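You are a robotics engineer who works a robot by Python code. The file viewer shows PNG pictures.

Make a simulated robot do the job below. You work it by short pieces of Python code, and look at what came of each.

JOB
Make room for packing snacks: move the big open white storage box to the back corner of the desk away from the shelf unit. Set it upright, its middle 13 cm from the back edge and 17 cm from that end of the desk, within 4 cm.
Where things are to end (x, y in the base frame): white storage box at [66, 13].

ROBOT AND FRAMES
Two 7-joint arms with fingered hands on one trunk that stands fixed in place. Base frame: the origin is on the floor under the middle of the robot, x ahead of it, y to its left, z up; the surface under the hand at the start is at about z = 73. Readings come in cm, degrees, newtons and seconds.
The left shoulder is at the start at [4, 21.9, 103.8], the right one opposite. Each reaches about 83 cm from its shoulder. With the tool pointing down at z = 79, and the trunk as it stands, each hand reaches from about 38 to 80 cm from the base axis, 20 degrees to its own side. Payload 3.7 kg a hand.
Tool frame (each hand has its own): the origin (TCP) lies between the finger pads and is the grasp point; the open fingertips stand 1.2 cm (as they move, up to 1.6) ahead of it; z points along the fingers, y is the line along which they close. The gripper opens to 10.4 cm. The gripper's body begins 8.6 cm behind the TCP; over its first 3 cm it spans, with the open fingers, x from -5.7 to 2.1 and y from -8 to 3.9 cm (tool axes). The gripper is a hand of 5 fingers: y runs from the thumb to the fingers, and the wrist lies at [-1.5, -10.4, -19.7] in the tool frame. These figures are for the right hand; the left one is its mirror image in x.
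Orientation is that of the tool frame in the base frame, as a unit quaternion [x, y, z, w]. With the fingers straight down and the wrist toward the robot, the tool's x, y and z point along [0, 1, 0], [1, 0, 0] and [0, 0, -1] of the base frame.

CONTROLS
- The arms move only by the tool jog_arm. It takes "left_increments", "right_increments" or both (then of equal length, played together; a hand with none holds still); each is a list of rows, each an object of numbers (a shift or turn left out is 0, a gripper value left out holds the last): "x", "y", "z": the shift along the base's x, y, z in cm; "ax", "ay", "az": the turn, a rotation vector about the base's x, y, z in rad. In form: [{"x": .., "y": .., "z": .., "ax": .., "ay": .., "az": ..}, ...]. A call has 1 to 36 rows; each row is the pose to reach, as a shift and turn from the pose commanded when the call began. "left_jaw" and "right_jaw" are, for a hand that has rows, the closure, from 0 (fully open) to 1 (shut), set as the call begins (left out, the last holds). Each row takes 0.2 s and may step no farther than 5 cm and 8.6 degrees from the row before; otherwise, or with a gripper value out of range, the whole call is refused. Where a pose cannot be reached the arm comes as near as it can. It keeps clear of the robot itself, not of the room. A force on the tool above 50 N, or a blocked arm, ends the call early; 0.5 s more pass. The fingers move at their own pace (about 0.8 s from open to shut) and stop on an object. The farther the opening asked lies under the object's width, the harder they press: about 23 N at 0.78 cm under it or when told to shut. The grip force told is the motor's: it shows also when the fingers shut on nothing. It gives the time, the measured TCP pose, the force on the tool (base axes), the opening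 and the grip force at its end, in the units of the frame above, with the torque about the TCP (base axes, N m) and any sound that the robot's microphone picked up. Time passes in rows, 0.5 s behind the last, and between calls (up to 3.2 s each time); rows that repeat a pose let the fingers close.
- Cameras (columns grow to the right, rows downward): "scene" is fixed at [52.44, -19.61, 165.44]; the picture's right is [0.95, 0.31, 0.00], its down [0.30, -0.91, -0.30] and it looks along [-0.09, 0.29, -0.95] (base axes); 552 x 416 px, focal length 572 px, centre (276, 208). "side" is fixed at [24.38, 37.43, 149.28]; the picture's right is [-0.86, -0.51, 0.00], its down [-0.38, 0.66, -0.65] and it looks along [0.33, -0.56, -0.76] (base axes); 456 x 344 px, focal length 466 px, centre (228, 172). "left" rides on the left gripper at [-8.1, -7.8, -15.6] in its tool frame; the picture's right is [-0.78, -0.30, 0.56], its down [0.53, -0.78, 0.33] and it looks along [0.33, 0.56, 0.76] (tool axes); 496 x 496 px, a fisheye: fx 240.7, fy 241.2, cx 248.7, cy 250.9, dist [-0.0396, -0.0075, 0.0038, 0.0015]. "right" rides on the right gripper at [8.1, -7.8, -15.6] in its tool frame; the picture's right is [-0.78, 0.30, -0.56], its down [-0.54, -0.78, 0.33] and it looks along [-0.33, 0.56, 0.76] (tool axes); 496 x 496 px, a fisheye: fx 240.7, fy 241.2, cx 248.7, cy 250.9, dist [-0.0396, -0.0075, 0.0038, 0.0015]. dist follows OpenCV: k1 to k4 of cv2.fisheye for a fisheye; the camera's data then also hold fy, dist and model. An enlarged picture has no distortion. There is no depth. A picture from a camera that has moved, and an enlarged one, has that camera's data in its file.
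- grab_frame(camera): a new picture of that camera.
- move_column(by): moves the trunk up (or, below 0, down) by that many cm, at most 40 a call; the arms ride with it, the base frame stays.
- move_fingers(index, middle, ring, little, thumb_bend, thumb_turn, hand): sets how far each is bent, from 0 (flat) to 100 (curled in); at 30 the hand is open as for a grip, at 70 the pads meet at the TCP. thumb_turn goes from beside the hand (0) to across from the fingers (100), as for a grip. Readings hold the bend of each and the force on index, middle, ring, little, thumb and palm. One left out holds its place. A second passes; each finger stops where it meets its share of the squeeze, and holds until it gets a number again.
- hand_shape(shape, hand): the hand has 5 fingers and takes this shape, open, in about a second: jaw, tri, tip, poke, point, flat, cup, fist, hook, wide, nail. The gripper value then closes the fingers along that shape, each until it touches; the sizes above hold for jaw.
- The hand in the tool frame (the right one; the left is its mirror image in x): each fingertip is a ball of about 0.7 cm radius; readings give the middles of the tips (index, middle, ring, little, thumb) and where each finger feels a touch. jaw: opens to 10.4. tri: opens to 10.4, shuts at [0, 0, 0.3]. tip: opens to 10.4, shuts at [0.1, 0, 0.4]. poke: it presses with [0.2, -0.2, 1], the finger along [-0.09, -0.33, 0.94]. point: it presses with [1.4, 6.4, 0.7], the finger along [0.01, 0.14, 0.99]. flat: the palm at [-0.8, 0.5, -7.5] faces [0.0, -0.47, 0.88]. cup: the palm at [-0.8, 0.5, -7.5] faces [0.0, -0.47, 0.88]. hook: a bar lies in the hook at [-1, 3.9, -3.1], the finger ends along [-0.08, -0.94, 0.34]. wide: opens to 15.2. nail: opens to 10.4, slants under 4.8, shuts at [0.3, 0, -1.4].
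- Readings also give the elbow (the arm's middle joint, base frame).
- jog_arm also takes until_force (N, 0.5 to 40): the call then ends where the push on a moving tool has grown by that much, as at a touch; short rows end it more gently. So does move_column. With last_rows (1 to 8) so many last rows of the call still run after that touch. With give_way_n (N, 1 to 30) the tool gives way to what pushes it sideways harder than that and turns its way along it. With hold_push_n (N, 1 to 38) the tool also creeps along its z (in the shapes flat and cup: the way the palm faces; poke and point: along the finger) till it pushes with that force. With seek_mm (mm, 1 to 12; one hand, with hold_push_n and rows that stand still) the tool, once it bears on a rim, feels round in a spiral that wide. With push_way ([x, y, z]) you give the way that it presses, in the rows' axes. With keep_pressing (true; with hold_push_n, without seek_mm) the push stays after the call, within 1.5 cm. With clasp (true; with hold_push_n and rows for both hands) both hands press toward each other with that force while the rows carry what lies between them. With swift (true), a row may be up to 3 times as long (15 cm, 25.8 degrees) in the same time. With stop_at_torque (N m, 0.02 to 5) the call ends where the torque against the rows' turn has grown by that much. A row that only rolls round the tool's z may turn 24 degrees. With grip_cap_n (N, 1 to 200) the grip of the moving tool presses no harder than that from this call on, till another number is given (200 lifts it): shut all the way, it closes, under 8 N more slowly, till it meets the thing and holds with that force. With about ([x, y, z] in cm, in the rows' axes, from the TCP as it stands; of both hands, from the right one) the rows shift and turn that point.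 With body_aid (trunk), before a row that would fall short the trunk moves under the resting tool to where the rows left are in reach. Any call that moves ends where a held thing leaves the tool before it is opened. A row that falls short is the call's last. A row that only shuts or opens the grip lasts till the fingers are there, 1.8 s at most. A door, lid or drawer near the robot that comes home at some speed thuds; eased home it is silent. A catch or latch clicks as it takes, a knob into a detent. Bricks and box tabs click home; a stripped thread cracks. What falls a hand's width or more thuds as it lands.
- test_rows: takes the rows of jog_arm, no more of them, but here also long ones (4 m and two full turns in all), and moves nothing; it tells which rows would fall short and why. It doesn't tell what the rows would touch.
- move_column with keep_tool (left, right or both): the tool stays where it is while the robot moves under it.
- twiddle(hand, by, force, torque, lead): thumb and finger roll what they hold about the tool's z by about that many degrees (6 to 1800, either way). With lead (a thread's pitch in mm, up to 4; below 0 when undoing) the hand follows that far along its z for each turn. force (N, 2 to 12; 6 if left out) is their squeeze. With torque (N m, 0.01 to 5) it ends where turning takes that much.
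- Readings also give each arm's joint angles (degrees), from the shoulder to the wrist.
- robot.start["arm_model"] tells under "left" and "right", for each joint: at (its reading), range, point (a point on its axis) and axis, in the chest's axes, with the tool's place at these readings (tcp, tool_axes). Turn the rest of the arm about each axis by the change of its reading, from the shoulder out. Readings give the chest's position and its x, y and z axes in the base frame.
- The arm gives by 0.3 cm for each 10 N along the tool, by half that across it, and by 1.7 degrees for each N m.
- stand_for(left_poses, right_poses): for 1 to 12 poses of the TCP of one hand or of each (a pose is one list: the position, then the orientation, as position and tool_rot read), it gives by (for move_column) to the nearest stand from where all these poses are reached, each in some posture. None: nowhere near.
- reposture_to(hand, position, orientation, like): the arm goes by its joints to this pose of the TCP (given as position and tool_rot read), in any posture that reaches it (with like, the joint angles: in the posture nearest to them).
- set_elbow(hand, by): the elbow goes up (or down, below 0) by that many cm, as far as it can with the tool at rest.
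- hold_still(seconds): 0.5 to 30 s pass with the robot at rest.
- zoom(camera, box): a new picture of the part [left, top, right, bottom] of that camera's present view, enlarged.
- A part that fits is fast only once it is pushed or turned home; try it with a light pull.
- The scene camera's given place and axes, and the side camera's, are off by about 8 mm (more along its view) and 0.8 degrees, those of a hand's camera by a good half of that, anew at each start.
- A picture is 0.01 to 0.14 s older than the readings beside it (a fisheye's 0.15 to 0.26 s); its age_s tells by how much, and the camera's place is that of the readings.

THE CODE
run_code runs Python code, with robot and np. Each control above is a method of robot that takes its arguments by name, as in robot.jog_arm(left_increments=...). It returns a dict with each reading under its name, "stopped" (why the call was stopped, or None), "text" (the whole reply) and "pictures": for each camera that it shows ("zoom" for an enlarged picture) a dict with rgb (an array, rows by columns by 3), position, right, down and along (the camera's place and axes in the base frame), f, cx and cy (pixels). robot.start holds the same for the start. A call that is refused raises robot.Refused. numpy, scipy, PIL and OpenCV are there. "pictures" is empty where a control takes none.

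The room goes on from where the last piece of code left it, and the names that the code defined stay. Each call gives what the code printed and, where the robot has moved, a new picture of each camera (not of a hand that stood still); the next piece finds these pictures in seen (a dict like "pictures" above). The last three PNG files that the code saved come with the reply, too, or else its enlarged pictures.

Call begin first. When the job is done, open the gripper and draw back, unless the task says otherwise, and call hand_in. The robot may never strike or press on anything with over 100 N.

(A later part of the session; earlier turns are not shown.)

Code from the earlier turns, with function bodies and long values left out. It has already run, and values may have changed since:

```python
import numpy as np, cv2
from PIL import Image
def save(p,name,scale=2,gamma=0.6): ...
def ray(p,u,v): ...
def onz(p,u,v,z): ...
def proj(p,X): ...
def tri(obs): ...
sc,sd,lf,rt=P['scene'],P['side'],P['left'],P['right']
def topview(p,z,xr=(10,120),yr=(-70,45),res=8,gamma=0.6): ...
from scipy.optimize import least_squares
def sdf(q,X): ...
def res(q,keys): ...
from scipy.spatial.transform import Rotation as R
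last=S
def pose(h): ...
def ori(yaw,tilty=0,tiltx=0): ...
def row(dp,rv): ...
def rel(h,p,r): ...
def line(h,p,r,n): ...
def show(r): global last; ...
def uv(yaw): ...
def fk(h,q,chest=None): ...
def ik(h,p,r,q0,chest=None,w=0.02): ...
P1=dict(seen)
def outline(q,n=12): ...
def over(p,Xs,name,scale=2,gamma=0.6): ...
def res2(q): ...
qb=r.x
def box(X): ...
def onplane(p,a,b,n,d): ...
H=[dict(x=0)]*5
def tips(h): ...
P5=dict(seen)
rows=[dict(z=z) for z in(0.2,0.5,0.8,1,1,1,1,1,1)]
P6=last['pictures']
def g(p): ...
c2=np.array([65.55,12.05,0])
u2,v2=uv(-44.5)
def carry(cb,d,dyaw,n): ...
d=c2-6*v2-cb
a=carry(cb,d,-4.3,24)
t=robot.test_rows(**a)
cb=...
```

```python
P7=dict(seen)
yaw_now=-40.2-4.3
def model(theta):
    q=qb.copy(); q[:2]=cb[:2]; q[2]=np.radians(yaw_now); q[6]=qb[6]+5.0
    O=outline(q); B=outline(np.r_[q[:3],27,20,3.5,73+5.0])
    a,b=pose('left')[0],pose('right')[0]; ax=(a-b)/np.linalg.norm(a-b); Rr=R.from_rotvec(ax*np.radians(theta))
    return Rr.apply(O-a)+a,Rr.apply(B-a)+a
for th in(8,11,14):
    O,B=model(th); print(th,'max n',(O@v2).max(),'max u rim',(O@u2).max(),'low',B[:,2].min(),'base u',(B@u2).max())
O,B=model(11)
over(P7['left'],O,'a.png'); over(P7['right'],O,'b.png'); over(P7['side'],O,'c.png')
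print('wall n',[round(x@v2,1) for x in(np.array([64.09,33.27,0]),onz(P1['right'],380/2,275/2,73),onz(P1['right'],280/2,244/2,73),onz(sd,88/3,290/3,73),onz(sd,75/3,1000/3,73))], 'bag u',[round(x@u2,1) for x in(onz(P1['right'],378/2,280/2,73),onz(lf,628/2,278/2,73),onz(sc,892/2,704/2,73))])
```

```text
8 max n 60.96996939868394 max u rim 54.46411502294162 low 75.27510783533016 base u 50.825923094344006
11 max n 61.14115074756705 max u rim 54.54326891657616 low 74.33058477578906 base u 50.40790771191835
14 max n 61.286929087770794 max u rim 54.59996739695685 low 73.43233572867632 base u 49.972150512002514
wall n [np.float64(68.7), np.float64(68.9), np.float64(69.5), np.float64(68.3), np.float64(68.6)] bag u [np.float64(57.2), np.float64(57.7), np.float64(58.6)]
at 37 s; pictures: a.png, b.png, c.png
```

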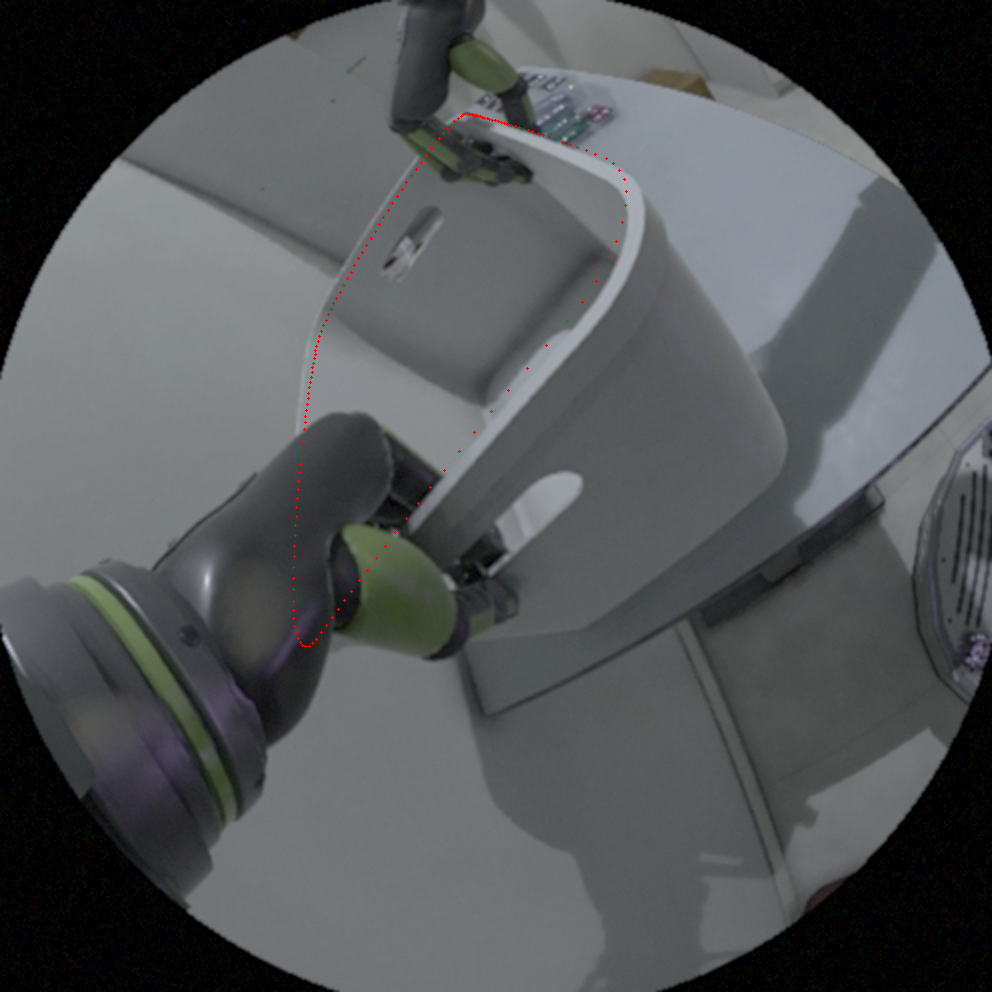

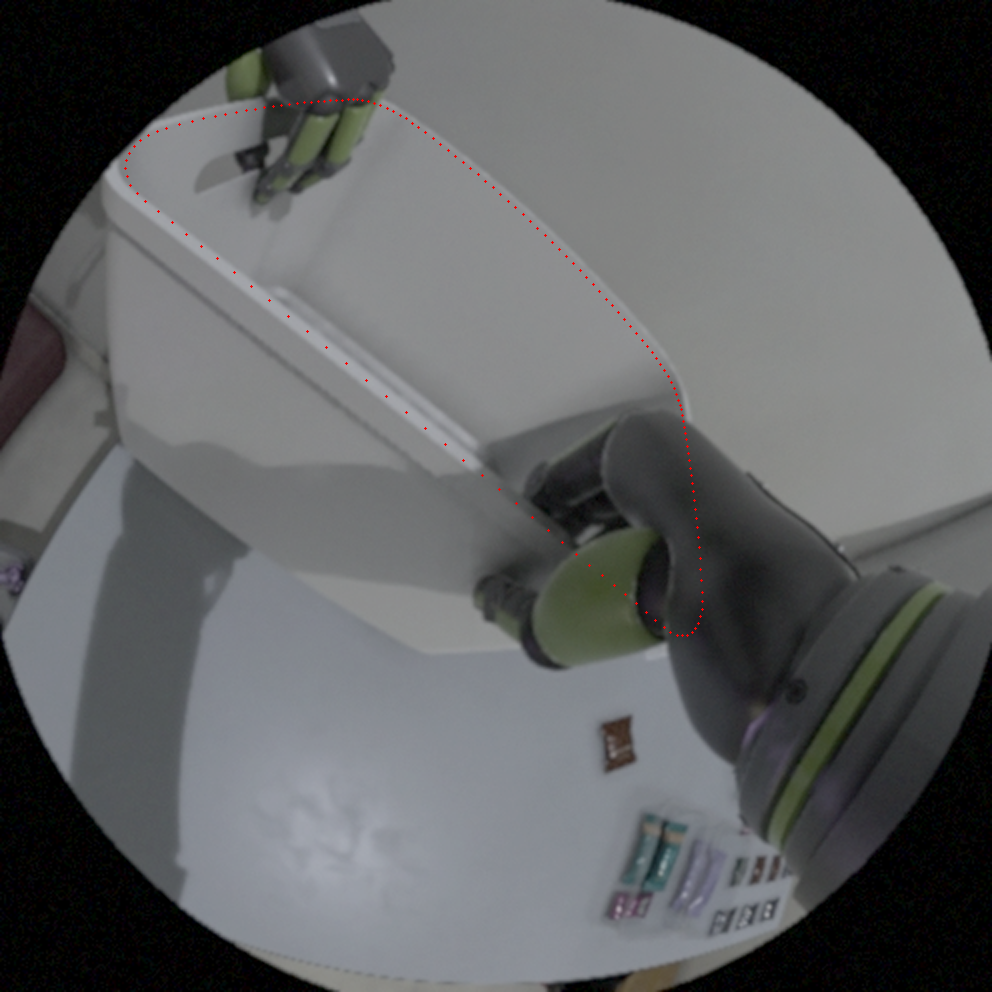

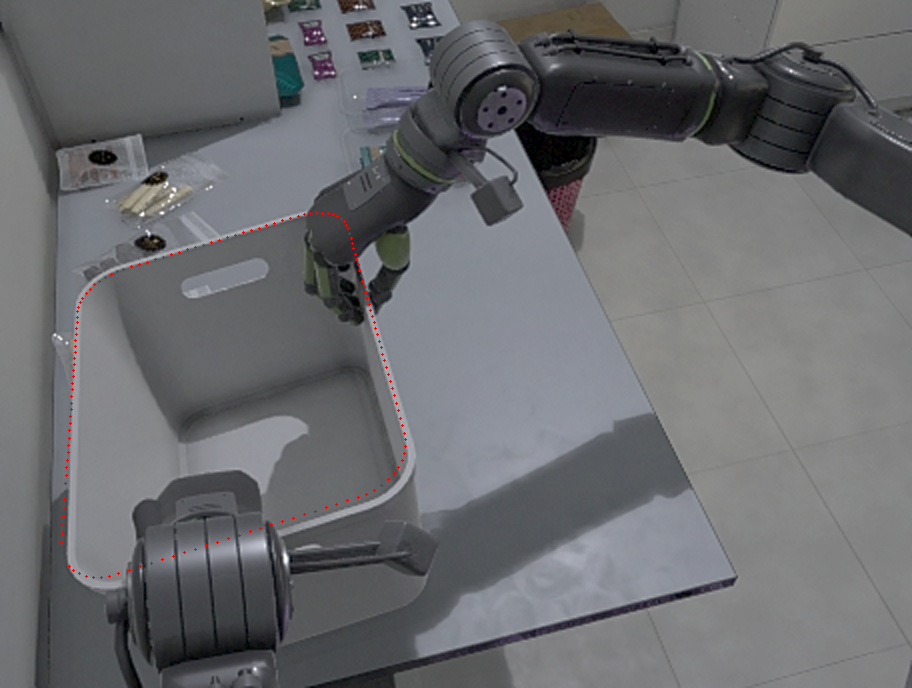

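```python
d=5.7*v2
a=carry(cb,d,0,12)
t=robot.test_rows(**a); print(t['text'].splitlines()[0])
if 'short' not in t['text']:
    show(robot.jog_arm(**a,until_force=4)); cb=cb+d
    print([np.array(last[k])@v2 for k in('left_position','left_elbow')])
```

```text
every row is in reach
stopped None t 40.2
left [56.01, 24.37, 90.06] F [-1.3, 1.6, -2.2] M [-0.02, 0.16, -0.27] gap 0.0 gf 22.9 ff [5.7, 5.1, 6.0, 2.6, 20.5, 0.0] 
   q [71.6, 50.4, -52.1, 93.6, 77.2, -75.8, -10.6] elb [24.53, 45.51, 98.85]
right [61.94, -1.06, 91.54] F [1.1, -1.5, -2.0] M [0.01, 0.02, 0.1] gap 0.65 gf 23.5 ff [9.4, 6.0, 1.8, 1.2, 18.3, 0.0] 
   q [86.6, 16.2, -68.5, 66.0, 76.8, -70.0, 2.1] elb [35.18, -28.97, 103.12]
chest axes: [[1.0, 0.0, -0.0031], [0.0, 1.0, -0.0012], [0.0031, 0.0012, 1.0]]
[np.float64(56.639841339322054), np.float64(49.65333219428214)]
at 40 s; pictures: scene, right, left, side
```

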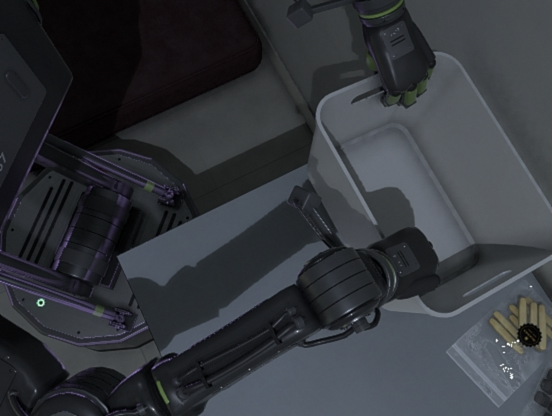

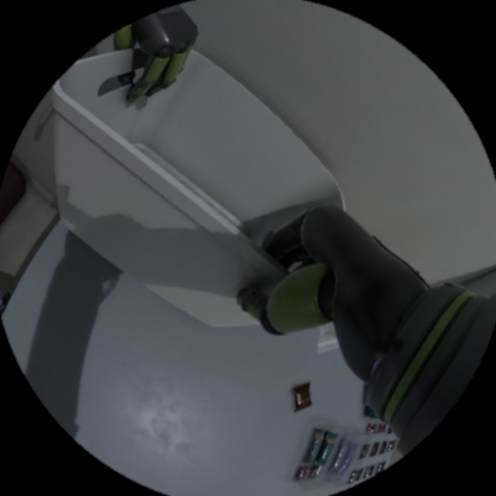

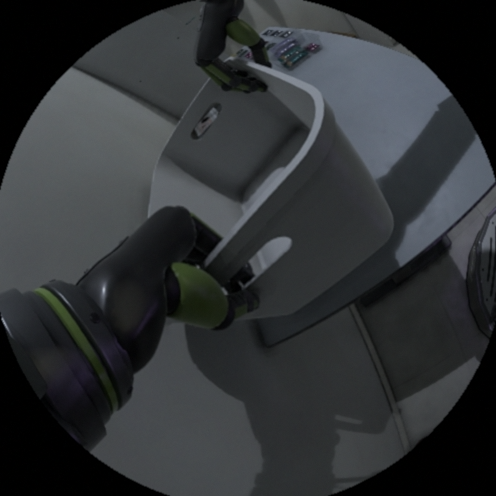

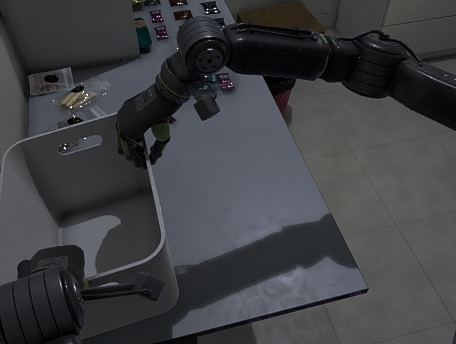

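```python
n=16
dl=85.25-last['left_position'][2]; dr=86.6-last['right_position'][2]
show(robot.jog_arm(left_increments=[dict(z=dl*(i+1)/n) for i in range(n)],right_increments=[dict(z=dr*(i+1)/n) for i in range(n)],until_force=6))
show(robot.hold_still(seconds=1))
```

```text
stopped None t 43.9
left [55.99, 24.31, 85.52] F [0.0, -0.1, -1.4] M [0.16, -0.1, -0.27] gap 0.0 gf 23.0 ff [5.1, 8.1, 5.4, 1.9, 19.5, 0.0] 
   q [65.6, 51.4, -53.0, 94.7, 74.5, -69.9, -11.1] elb [23.79, 45.64, 96.78]
right [61.98, -0.9, 86.77] F [-1.0, 1.3, -0.4] M [0.01, -0.1, 0.09] gap 0.65 gf 22.6 ff [9.0, 7.4, 1.9, 0.4, 18.3, 0.0] 
   q [81.5, 17.0, -69.7, 67.8, 73.7, -65.8, 2.3] elb [34.78, -29.4, 100.58]
chest axes: [[1.0, 0.0, -0.0025], [0.0, 1.0, -0.0011], [0.0025, 0.0011, 1.0]]
stopped None t 44.9
left [55.99, 24.33, 85.52] F [0.2, -0.5, -1.6] M [0.1, -0.07, -0.22] gap 0.0 gf 23.2 ff [5.3, 8.8, 4.1, 1.9, 19.1, 0.1] 
   q [65.6, 51.4, -52.9, 94.7, 74.5, -70.0, -11.1] elb [23.79, 45.64, 96.78]
right [61.98, -0.9, 86.76] F [-0.1, 1.9, 0.0] M [-0.07, -0.08, 0.12] gap 0.64 gf 23.1 ff [9.0, 7.1, 2.0, 0.8, 18.1, 0.0] 
   q [81.5, 17.0, -69.7, 67.8, 73.7, -65.8, 2.3] elb [34.78, -29.4, 100.58]
chest axes: [[1.0, 0.0, -0.0025], [0.0, 1.0, -0.0011], [0.0025, 0.0011, 1.0]]
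at 45 s; pictures: scene, right, left, side
```

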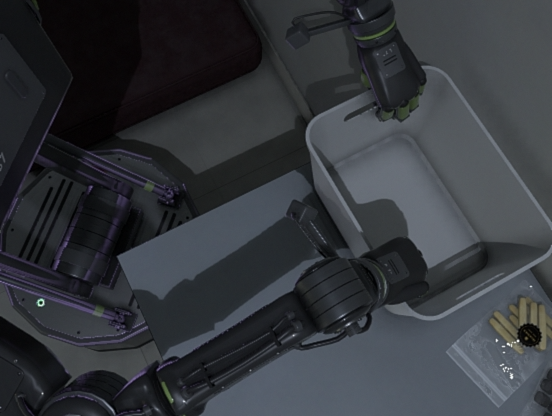

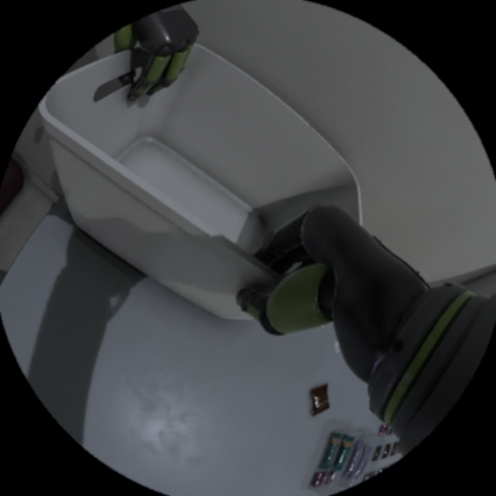

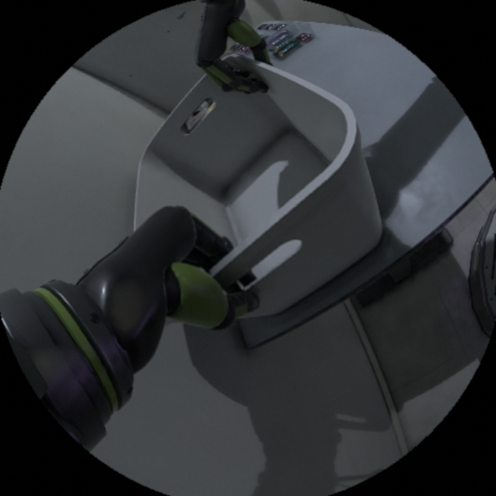

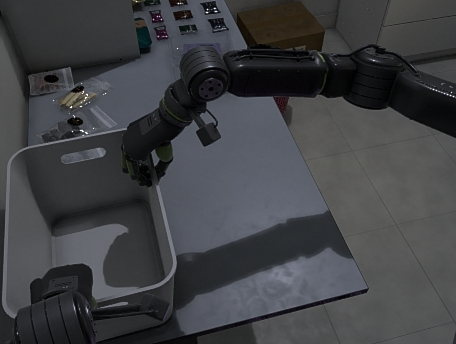

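```python
show(robot.jog_arm(left_increments=[dict(z=-0.1),dict(z=-0.2),dict(z=-0.3),dict(z=-0.3),dict(z=-0.3)],right_increments=[dict(z=-0.07),dict(z=-0.14),dict(z=-0.2),dict(z=-0.2),dict(z=-0.2)],until_force=6))
show(robot.jog_arm(left_increments=H[:4],right_increments=H[:4],left_jaw=0.8,right_jaw=0.8))
show(robot.jog_arm(left_increments=H,right_increments=H,left_jaw=0.2,right_jaw=0.2))
```

```text
stopped None t 46.2
left [56.02, 24.38, 85.28] F [0.9, -0.7, 2.8] M [0.09, -0.07, -0.24] gap 0.0 gf 22.8 ff [5.9, 9.5, 3.1, 1.5, 18.9, 0.1] 
   q [65.3, 51.5, -52.9, 94.8, 74.3, -69.7, -11.0] elb [23.56, 45.63, 96.62]
right [61.97, -1.08, 86.5] F [0.8, 0.8, 2.5] M [-0.02, -0.09, 0.1] gap 0.64 gf 23.1 ff [9.3, 7.0, 2.1, 0.9, 17.9, 0.1] 
   q [81.3, 17.1, -69.7, 68.0, 73.5, -65.6, 2.4] elb [34.77, -29.87, 100.19]
chest axes: [[1.0, -0.0001, -0.0023], [0.0001, 1.0, -0.001], [0.0023, 0.001, 1.0]]
stopped None t 47.7
left [56.12, 24.26, 85.05] F [0.8, -0.4, -0.2] M [-0.01, 0.02, 0.0] gap 2.1 gf 0.1 ff [0.1, 0.0, 0.0, 0.0, 0.0, 0.0] 
   q [65.2, 51.4, -53.0, 94.8, 74.3, -69.5, -11.0] elb [23.67, 45.75, 96.39]
right [61.99, -1.11, 86.45] F [-1.0, -1.0, -0.1] M [0.02, -0.01, -0.01] gap 2.06 gf 0.1 ff [0.0, 0.0, 0.1, 0.0, 0.0, 0.0] 
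   q [81.4, 16.8, -69.7, 67.3, 73.9, -66.0, 2.0] elb [34.69, -29.19, 100.42]
chest axes: [[1.0, 0.0, -0.0025], [0.0, 1.0, -0.0011], [0.0025, 0.0011, 1.0]]
stopped None t 49.3
left [56.12, 24.26, 85.05] F [0.0, -0.1, -0.8] M [-0.02, 0.02, -0.03] gap 8.22 gf 0.0 ff [0.1, 0.1, 0.0, 0.1, 0.1, 0.0] 
   q [65.2, 51.4, -53.0, 94.8, 74.3, -69.5, -11.0] elb [23.67, 45.75, 96.39]
right [61.99, -1.1, 86.45] F [0.2, 0.9, 0.5] M [0.0, 0.02, 0.03] gap 8.45 gf 0.1 ff [0.1, 0.0, 0.1, 0.0, 0.0, 0.0] 
   q [81.4, 16.8, -69.7, 67.3, 73.9, -66.0, 2.0] elb [34.69, -29.19, 100.42]
chest axes: [[1.0, 0.0, -0.0025], [0.0, 1.0, -0.0011], [0.0025, 0.0011, 1.0]]
at 49 s; pictures: scene, right, left, side
```

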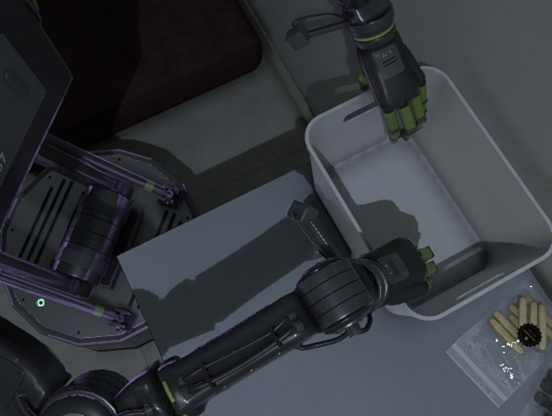

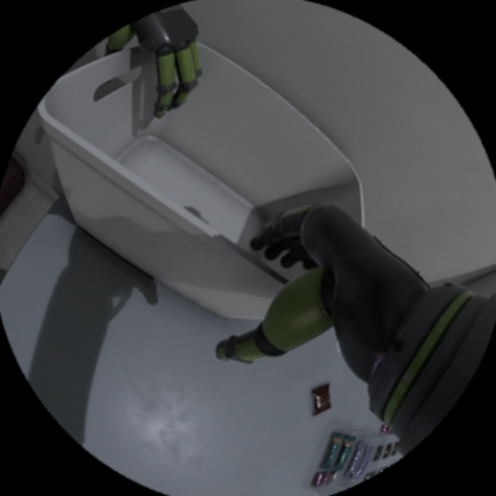

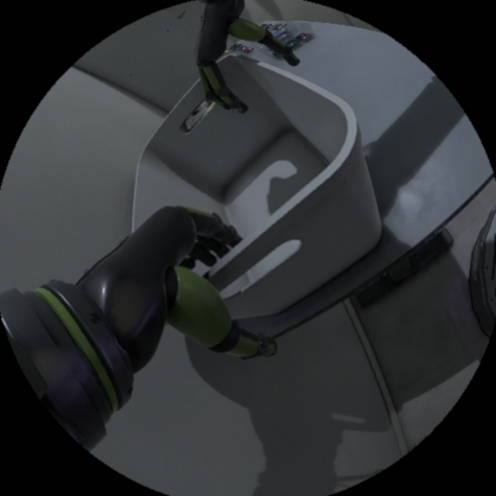

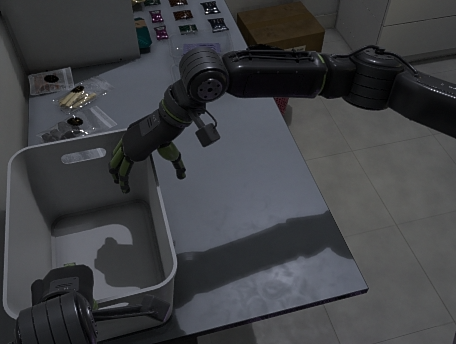

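```python
pl,ol=pose('left'); pr,orr=pose('right')
a=dict(left_increments=line('left',np.r_[pl[:2],98],ol,12),right_increments=line('right',np.r_[pr[:2],98],orr,12))
t=robot.test_rows(**a); print(t['text'].splitlines()[0])
if 'short' not in t['text']:
    show(robot.jog_arm(**a,until_force=5))
    if last['stopped'] is None:
        a=dict(left_increments=line('left',[40,14,100],ori(-30),14),right_increments=line('right',[46,-20,101],ori(35),14))
        t=robot.test_rows(**a); print(t['text'].splitlines()[0])
        if 'short' not in t['text']: show(robot.jog_arm(**a,left_jaw=0,right_jaw=0))
```

```text
every row is in reach
stopped None t 55.0
left [56.18, 24.35, 98.0] F [-0.8, -0.7, -0.3] M [0.0, 0.01, -0.01] gap 8.22 gf 0.0 ff [0.0, 0.0, 0.1, 0.0, 0.1, 0.0] 
   q [80.4, 47.0, -49.0, 89.2, 79.7, -85.4, -10.3] elb [26.88, 44.23, 101.86]
right [61.94, -1.02, 98.08] F [0.8, 0.3, -0.3] M [0.0, 0.01, -0.04] gap 8.45 gf 0.1 ff [0.0, 0.0, 0.1, 0.1, 0.1, 0.0] 
   q [92.8, 13.6, -65.6, 61.1, 79.3, -76.2, 0.5] elb [35.22, -27.76, 106.94]
chest axes: [[1.0, 0.0, -0.0026], [0.0, 1.0, -0.0011], [0.0026, 0.0011, 1.0]]
every row is in reach
stopped None t 58.7
left [39.87, 13.97, 100.03] F [-0.1, -0.3, -0.1] M [-0.04, 0.01, -0.02] gap 10.4 gf 0.1 ff [0.0, 0.1, 0.0, 0.1, 0.1, 0.1] 
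   q [84.3, 48.4, -49.2, 126.1, 81.9, -95.8, 42.8] elb [26.19, 44.52, 104.23]
right [46.06, -19.96, 100.94] F [-0.7, 1.4, 0.2] M [0.0, 0.02, -0.02] gap 9.68 gf 0.2 ff [0.0, 0.0, 0.0, 0.0, 0.1, 0.0] 
   q [88.5, 56.2, -56.4, 110.8, 88.3, -85.4, 19.2] elb [23.25, -47.19, 105.47]
chest axes: [[1.0, 0.0, -0.0013], [0.0, 1.0, 0.0003], [0.0013, -0.0003, 1.0]]
at 59 s; pictures: scene, right, left, side
```

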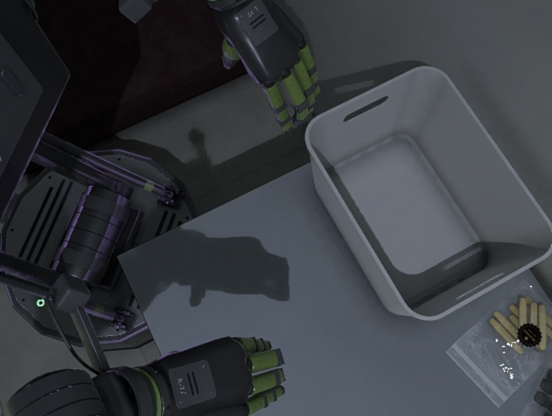

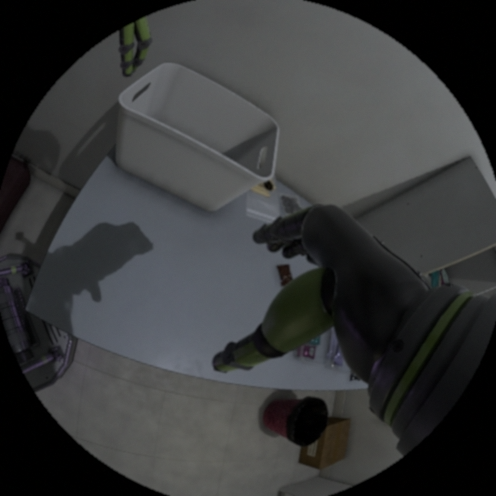

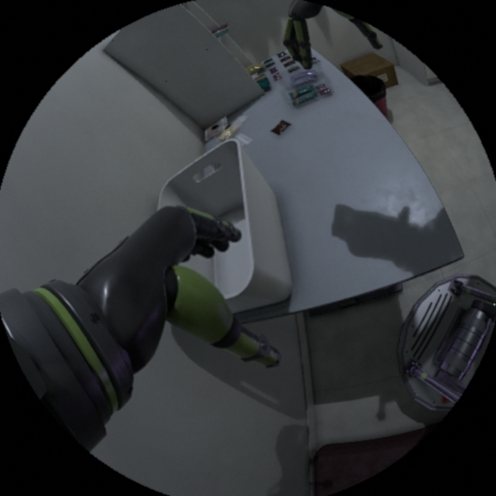

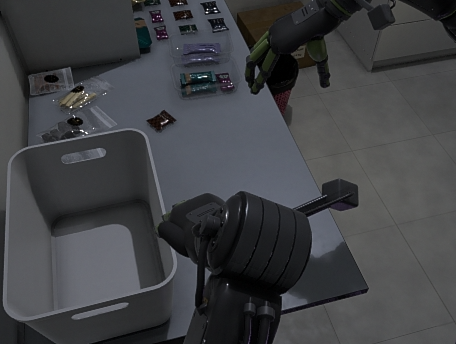

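```python
F=dict(seen)
obsF={'scene':[(307,135),(318,116),(370,91),(425,67),(447,77),(490,141),(535,204),(540,259),(480,293),(432,318),(405,305),(360,228),(325,168)],
'side':[(9,170),(20,150),(70,140),(125,130),(145,139),(160,200),(174,268),(160,289),(100,303),(30,319),(7,305),(7,240)],
'right':[(120,98),(140,81),(168,64),(220,86),(272,119),(278,140),(273,174),(255,175),(200,143),(150,119)],
'left':[(162,190),(200,158),(232,141),(241,160),(247,215),(253,265),(240,293)]}
def resF(x,keys):
    q=qb.copy(); q[:3]=x
    return [sdf(q,onz(F[k],a,b,q[6])) for k in keys for a,b in obsF[k]]
for keys in(['scene'],['side'],['right','left'],list(obsF)):
    r=least_squares(resF,[65,12,-0.77],args=(keys,)); X=np.r_[r.x[:2],0]; k0=np.array([64.09,33.27,0])
    print(keys,r.x[:2],round(np.degrees(r.x[2]),1),'off goal',round(np.hypot(r.x[0]-66,r.x[1]-13),1),'from back',round((k0-X)@v2,1),'from end',round((X-k0)@u2,1),'rms',round(np.std(r.fun),2))
q=qb.copy(); q[:3]=r.x
over(F['right'],outline(q),'a.png')
Image.fromarray(np.hstack([cv2.resize(g(x),None,fx=2,fy=2) for x in(sd,F['side'])])).save('b.png')
Image.fromarray(np.hstack([cv2.resize(g(x)[250:,400:],None,fx=4,fy=4) for x in(sc,F['scene'])])).save('c.png')
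```

```text
['scene'] [63.9  12.52] -44.5 off goal 2.2 from back 14.9 from end 14.4 rms 0.32
['side'] [64.72 12.1 ] -43.9 off goal 1.6 from back 14.7 from end 15.3 rms 0.35
['right', 'left'] [65.47 12.18] -44.1 off goal 1.0 from back 14.1 from end 15.8 rms 0.21
['scene', 'side', 'right', 'left'] [64.81 12.28] -43.8 off goal 1.4 from back 14.5 from end 15.2 rms 0.56
at 59 s; pictures: a.png, b.png, c.png
```

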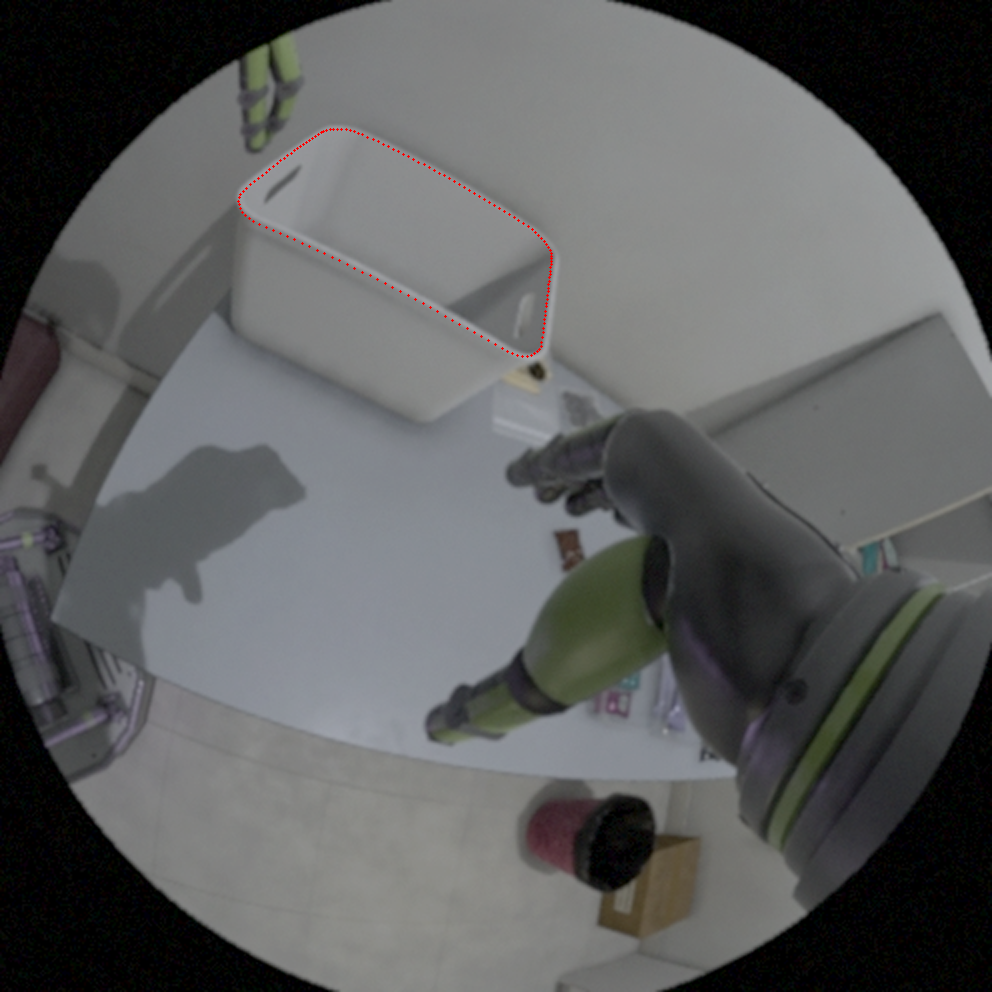

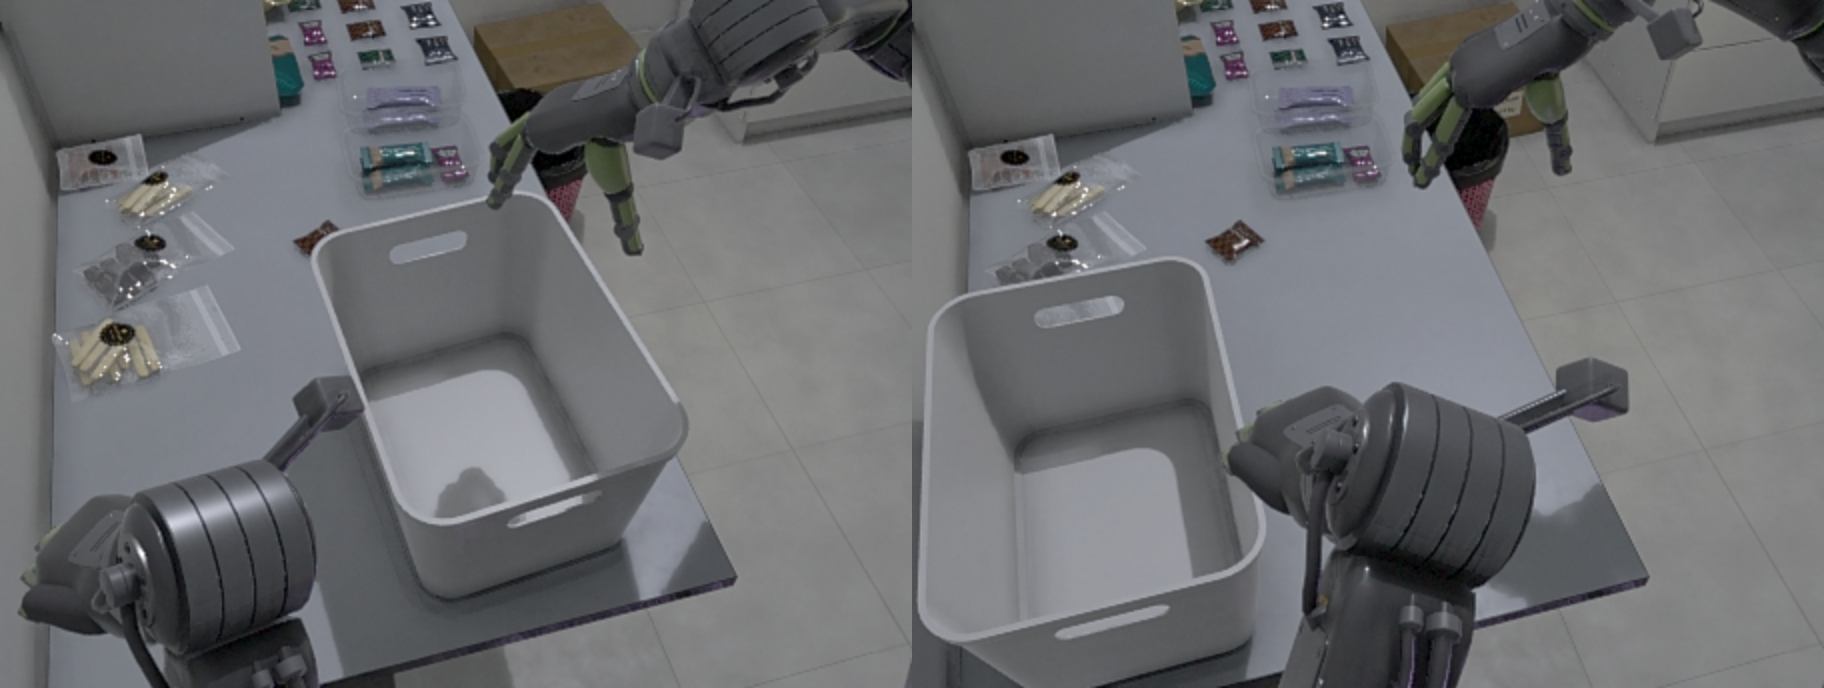

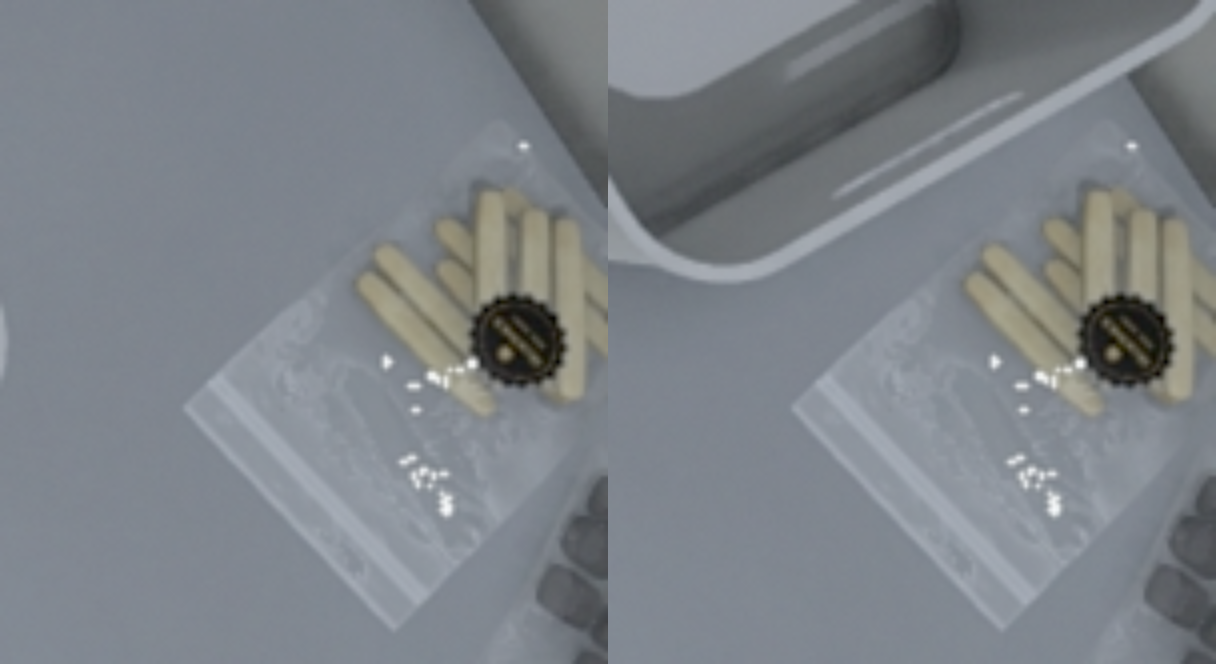

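Request:
hand_in()

```text
Handed in.
```

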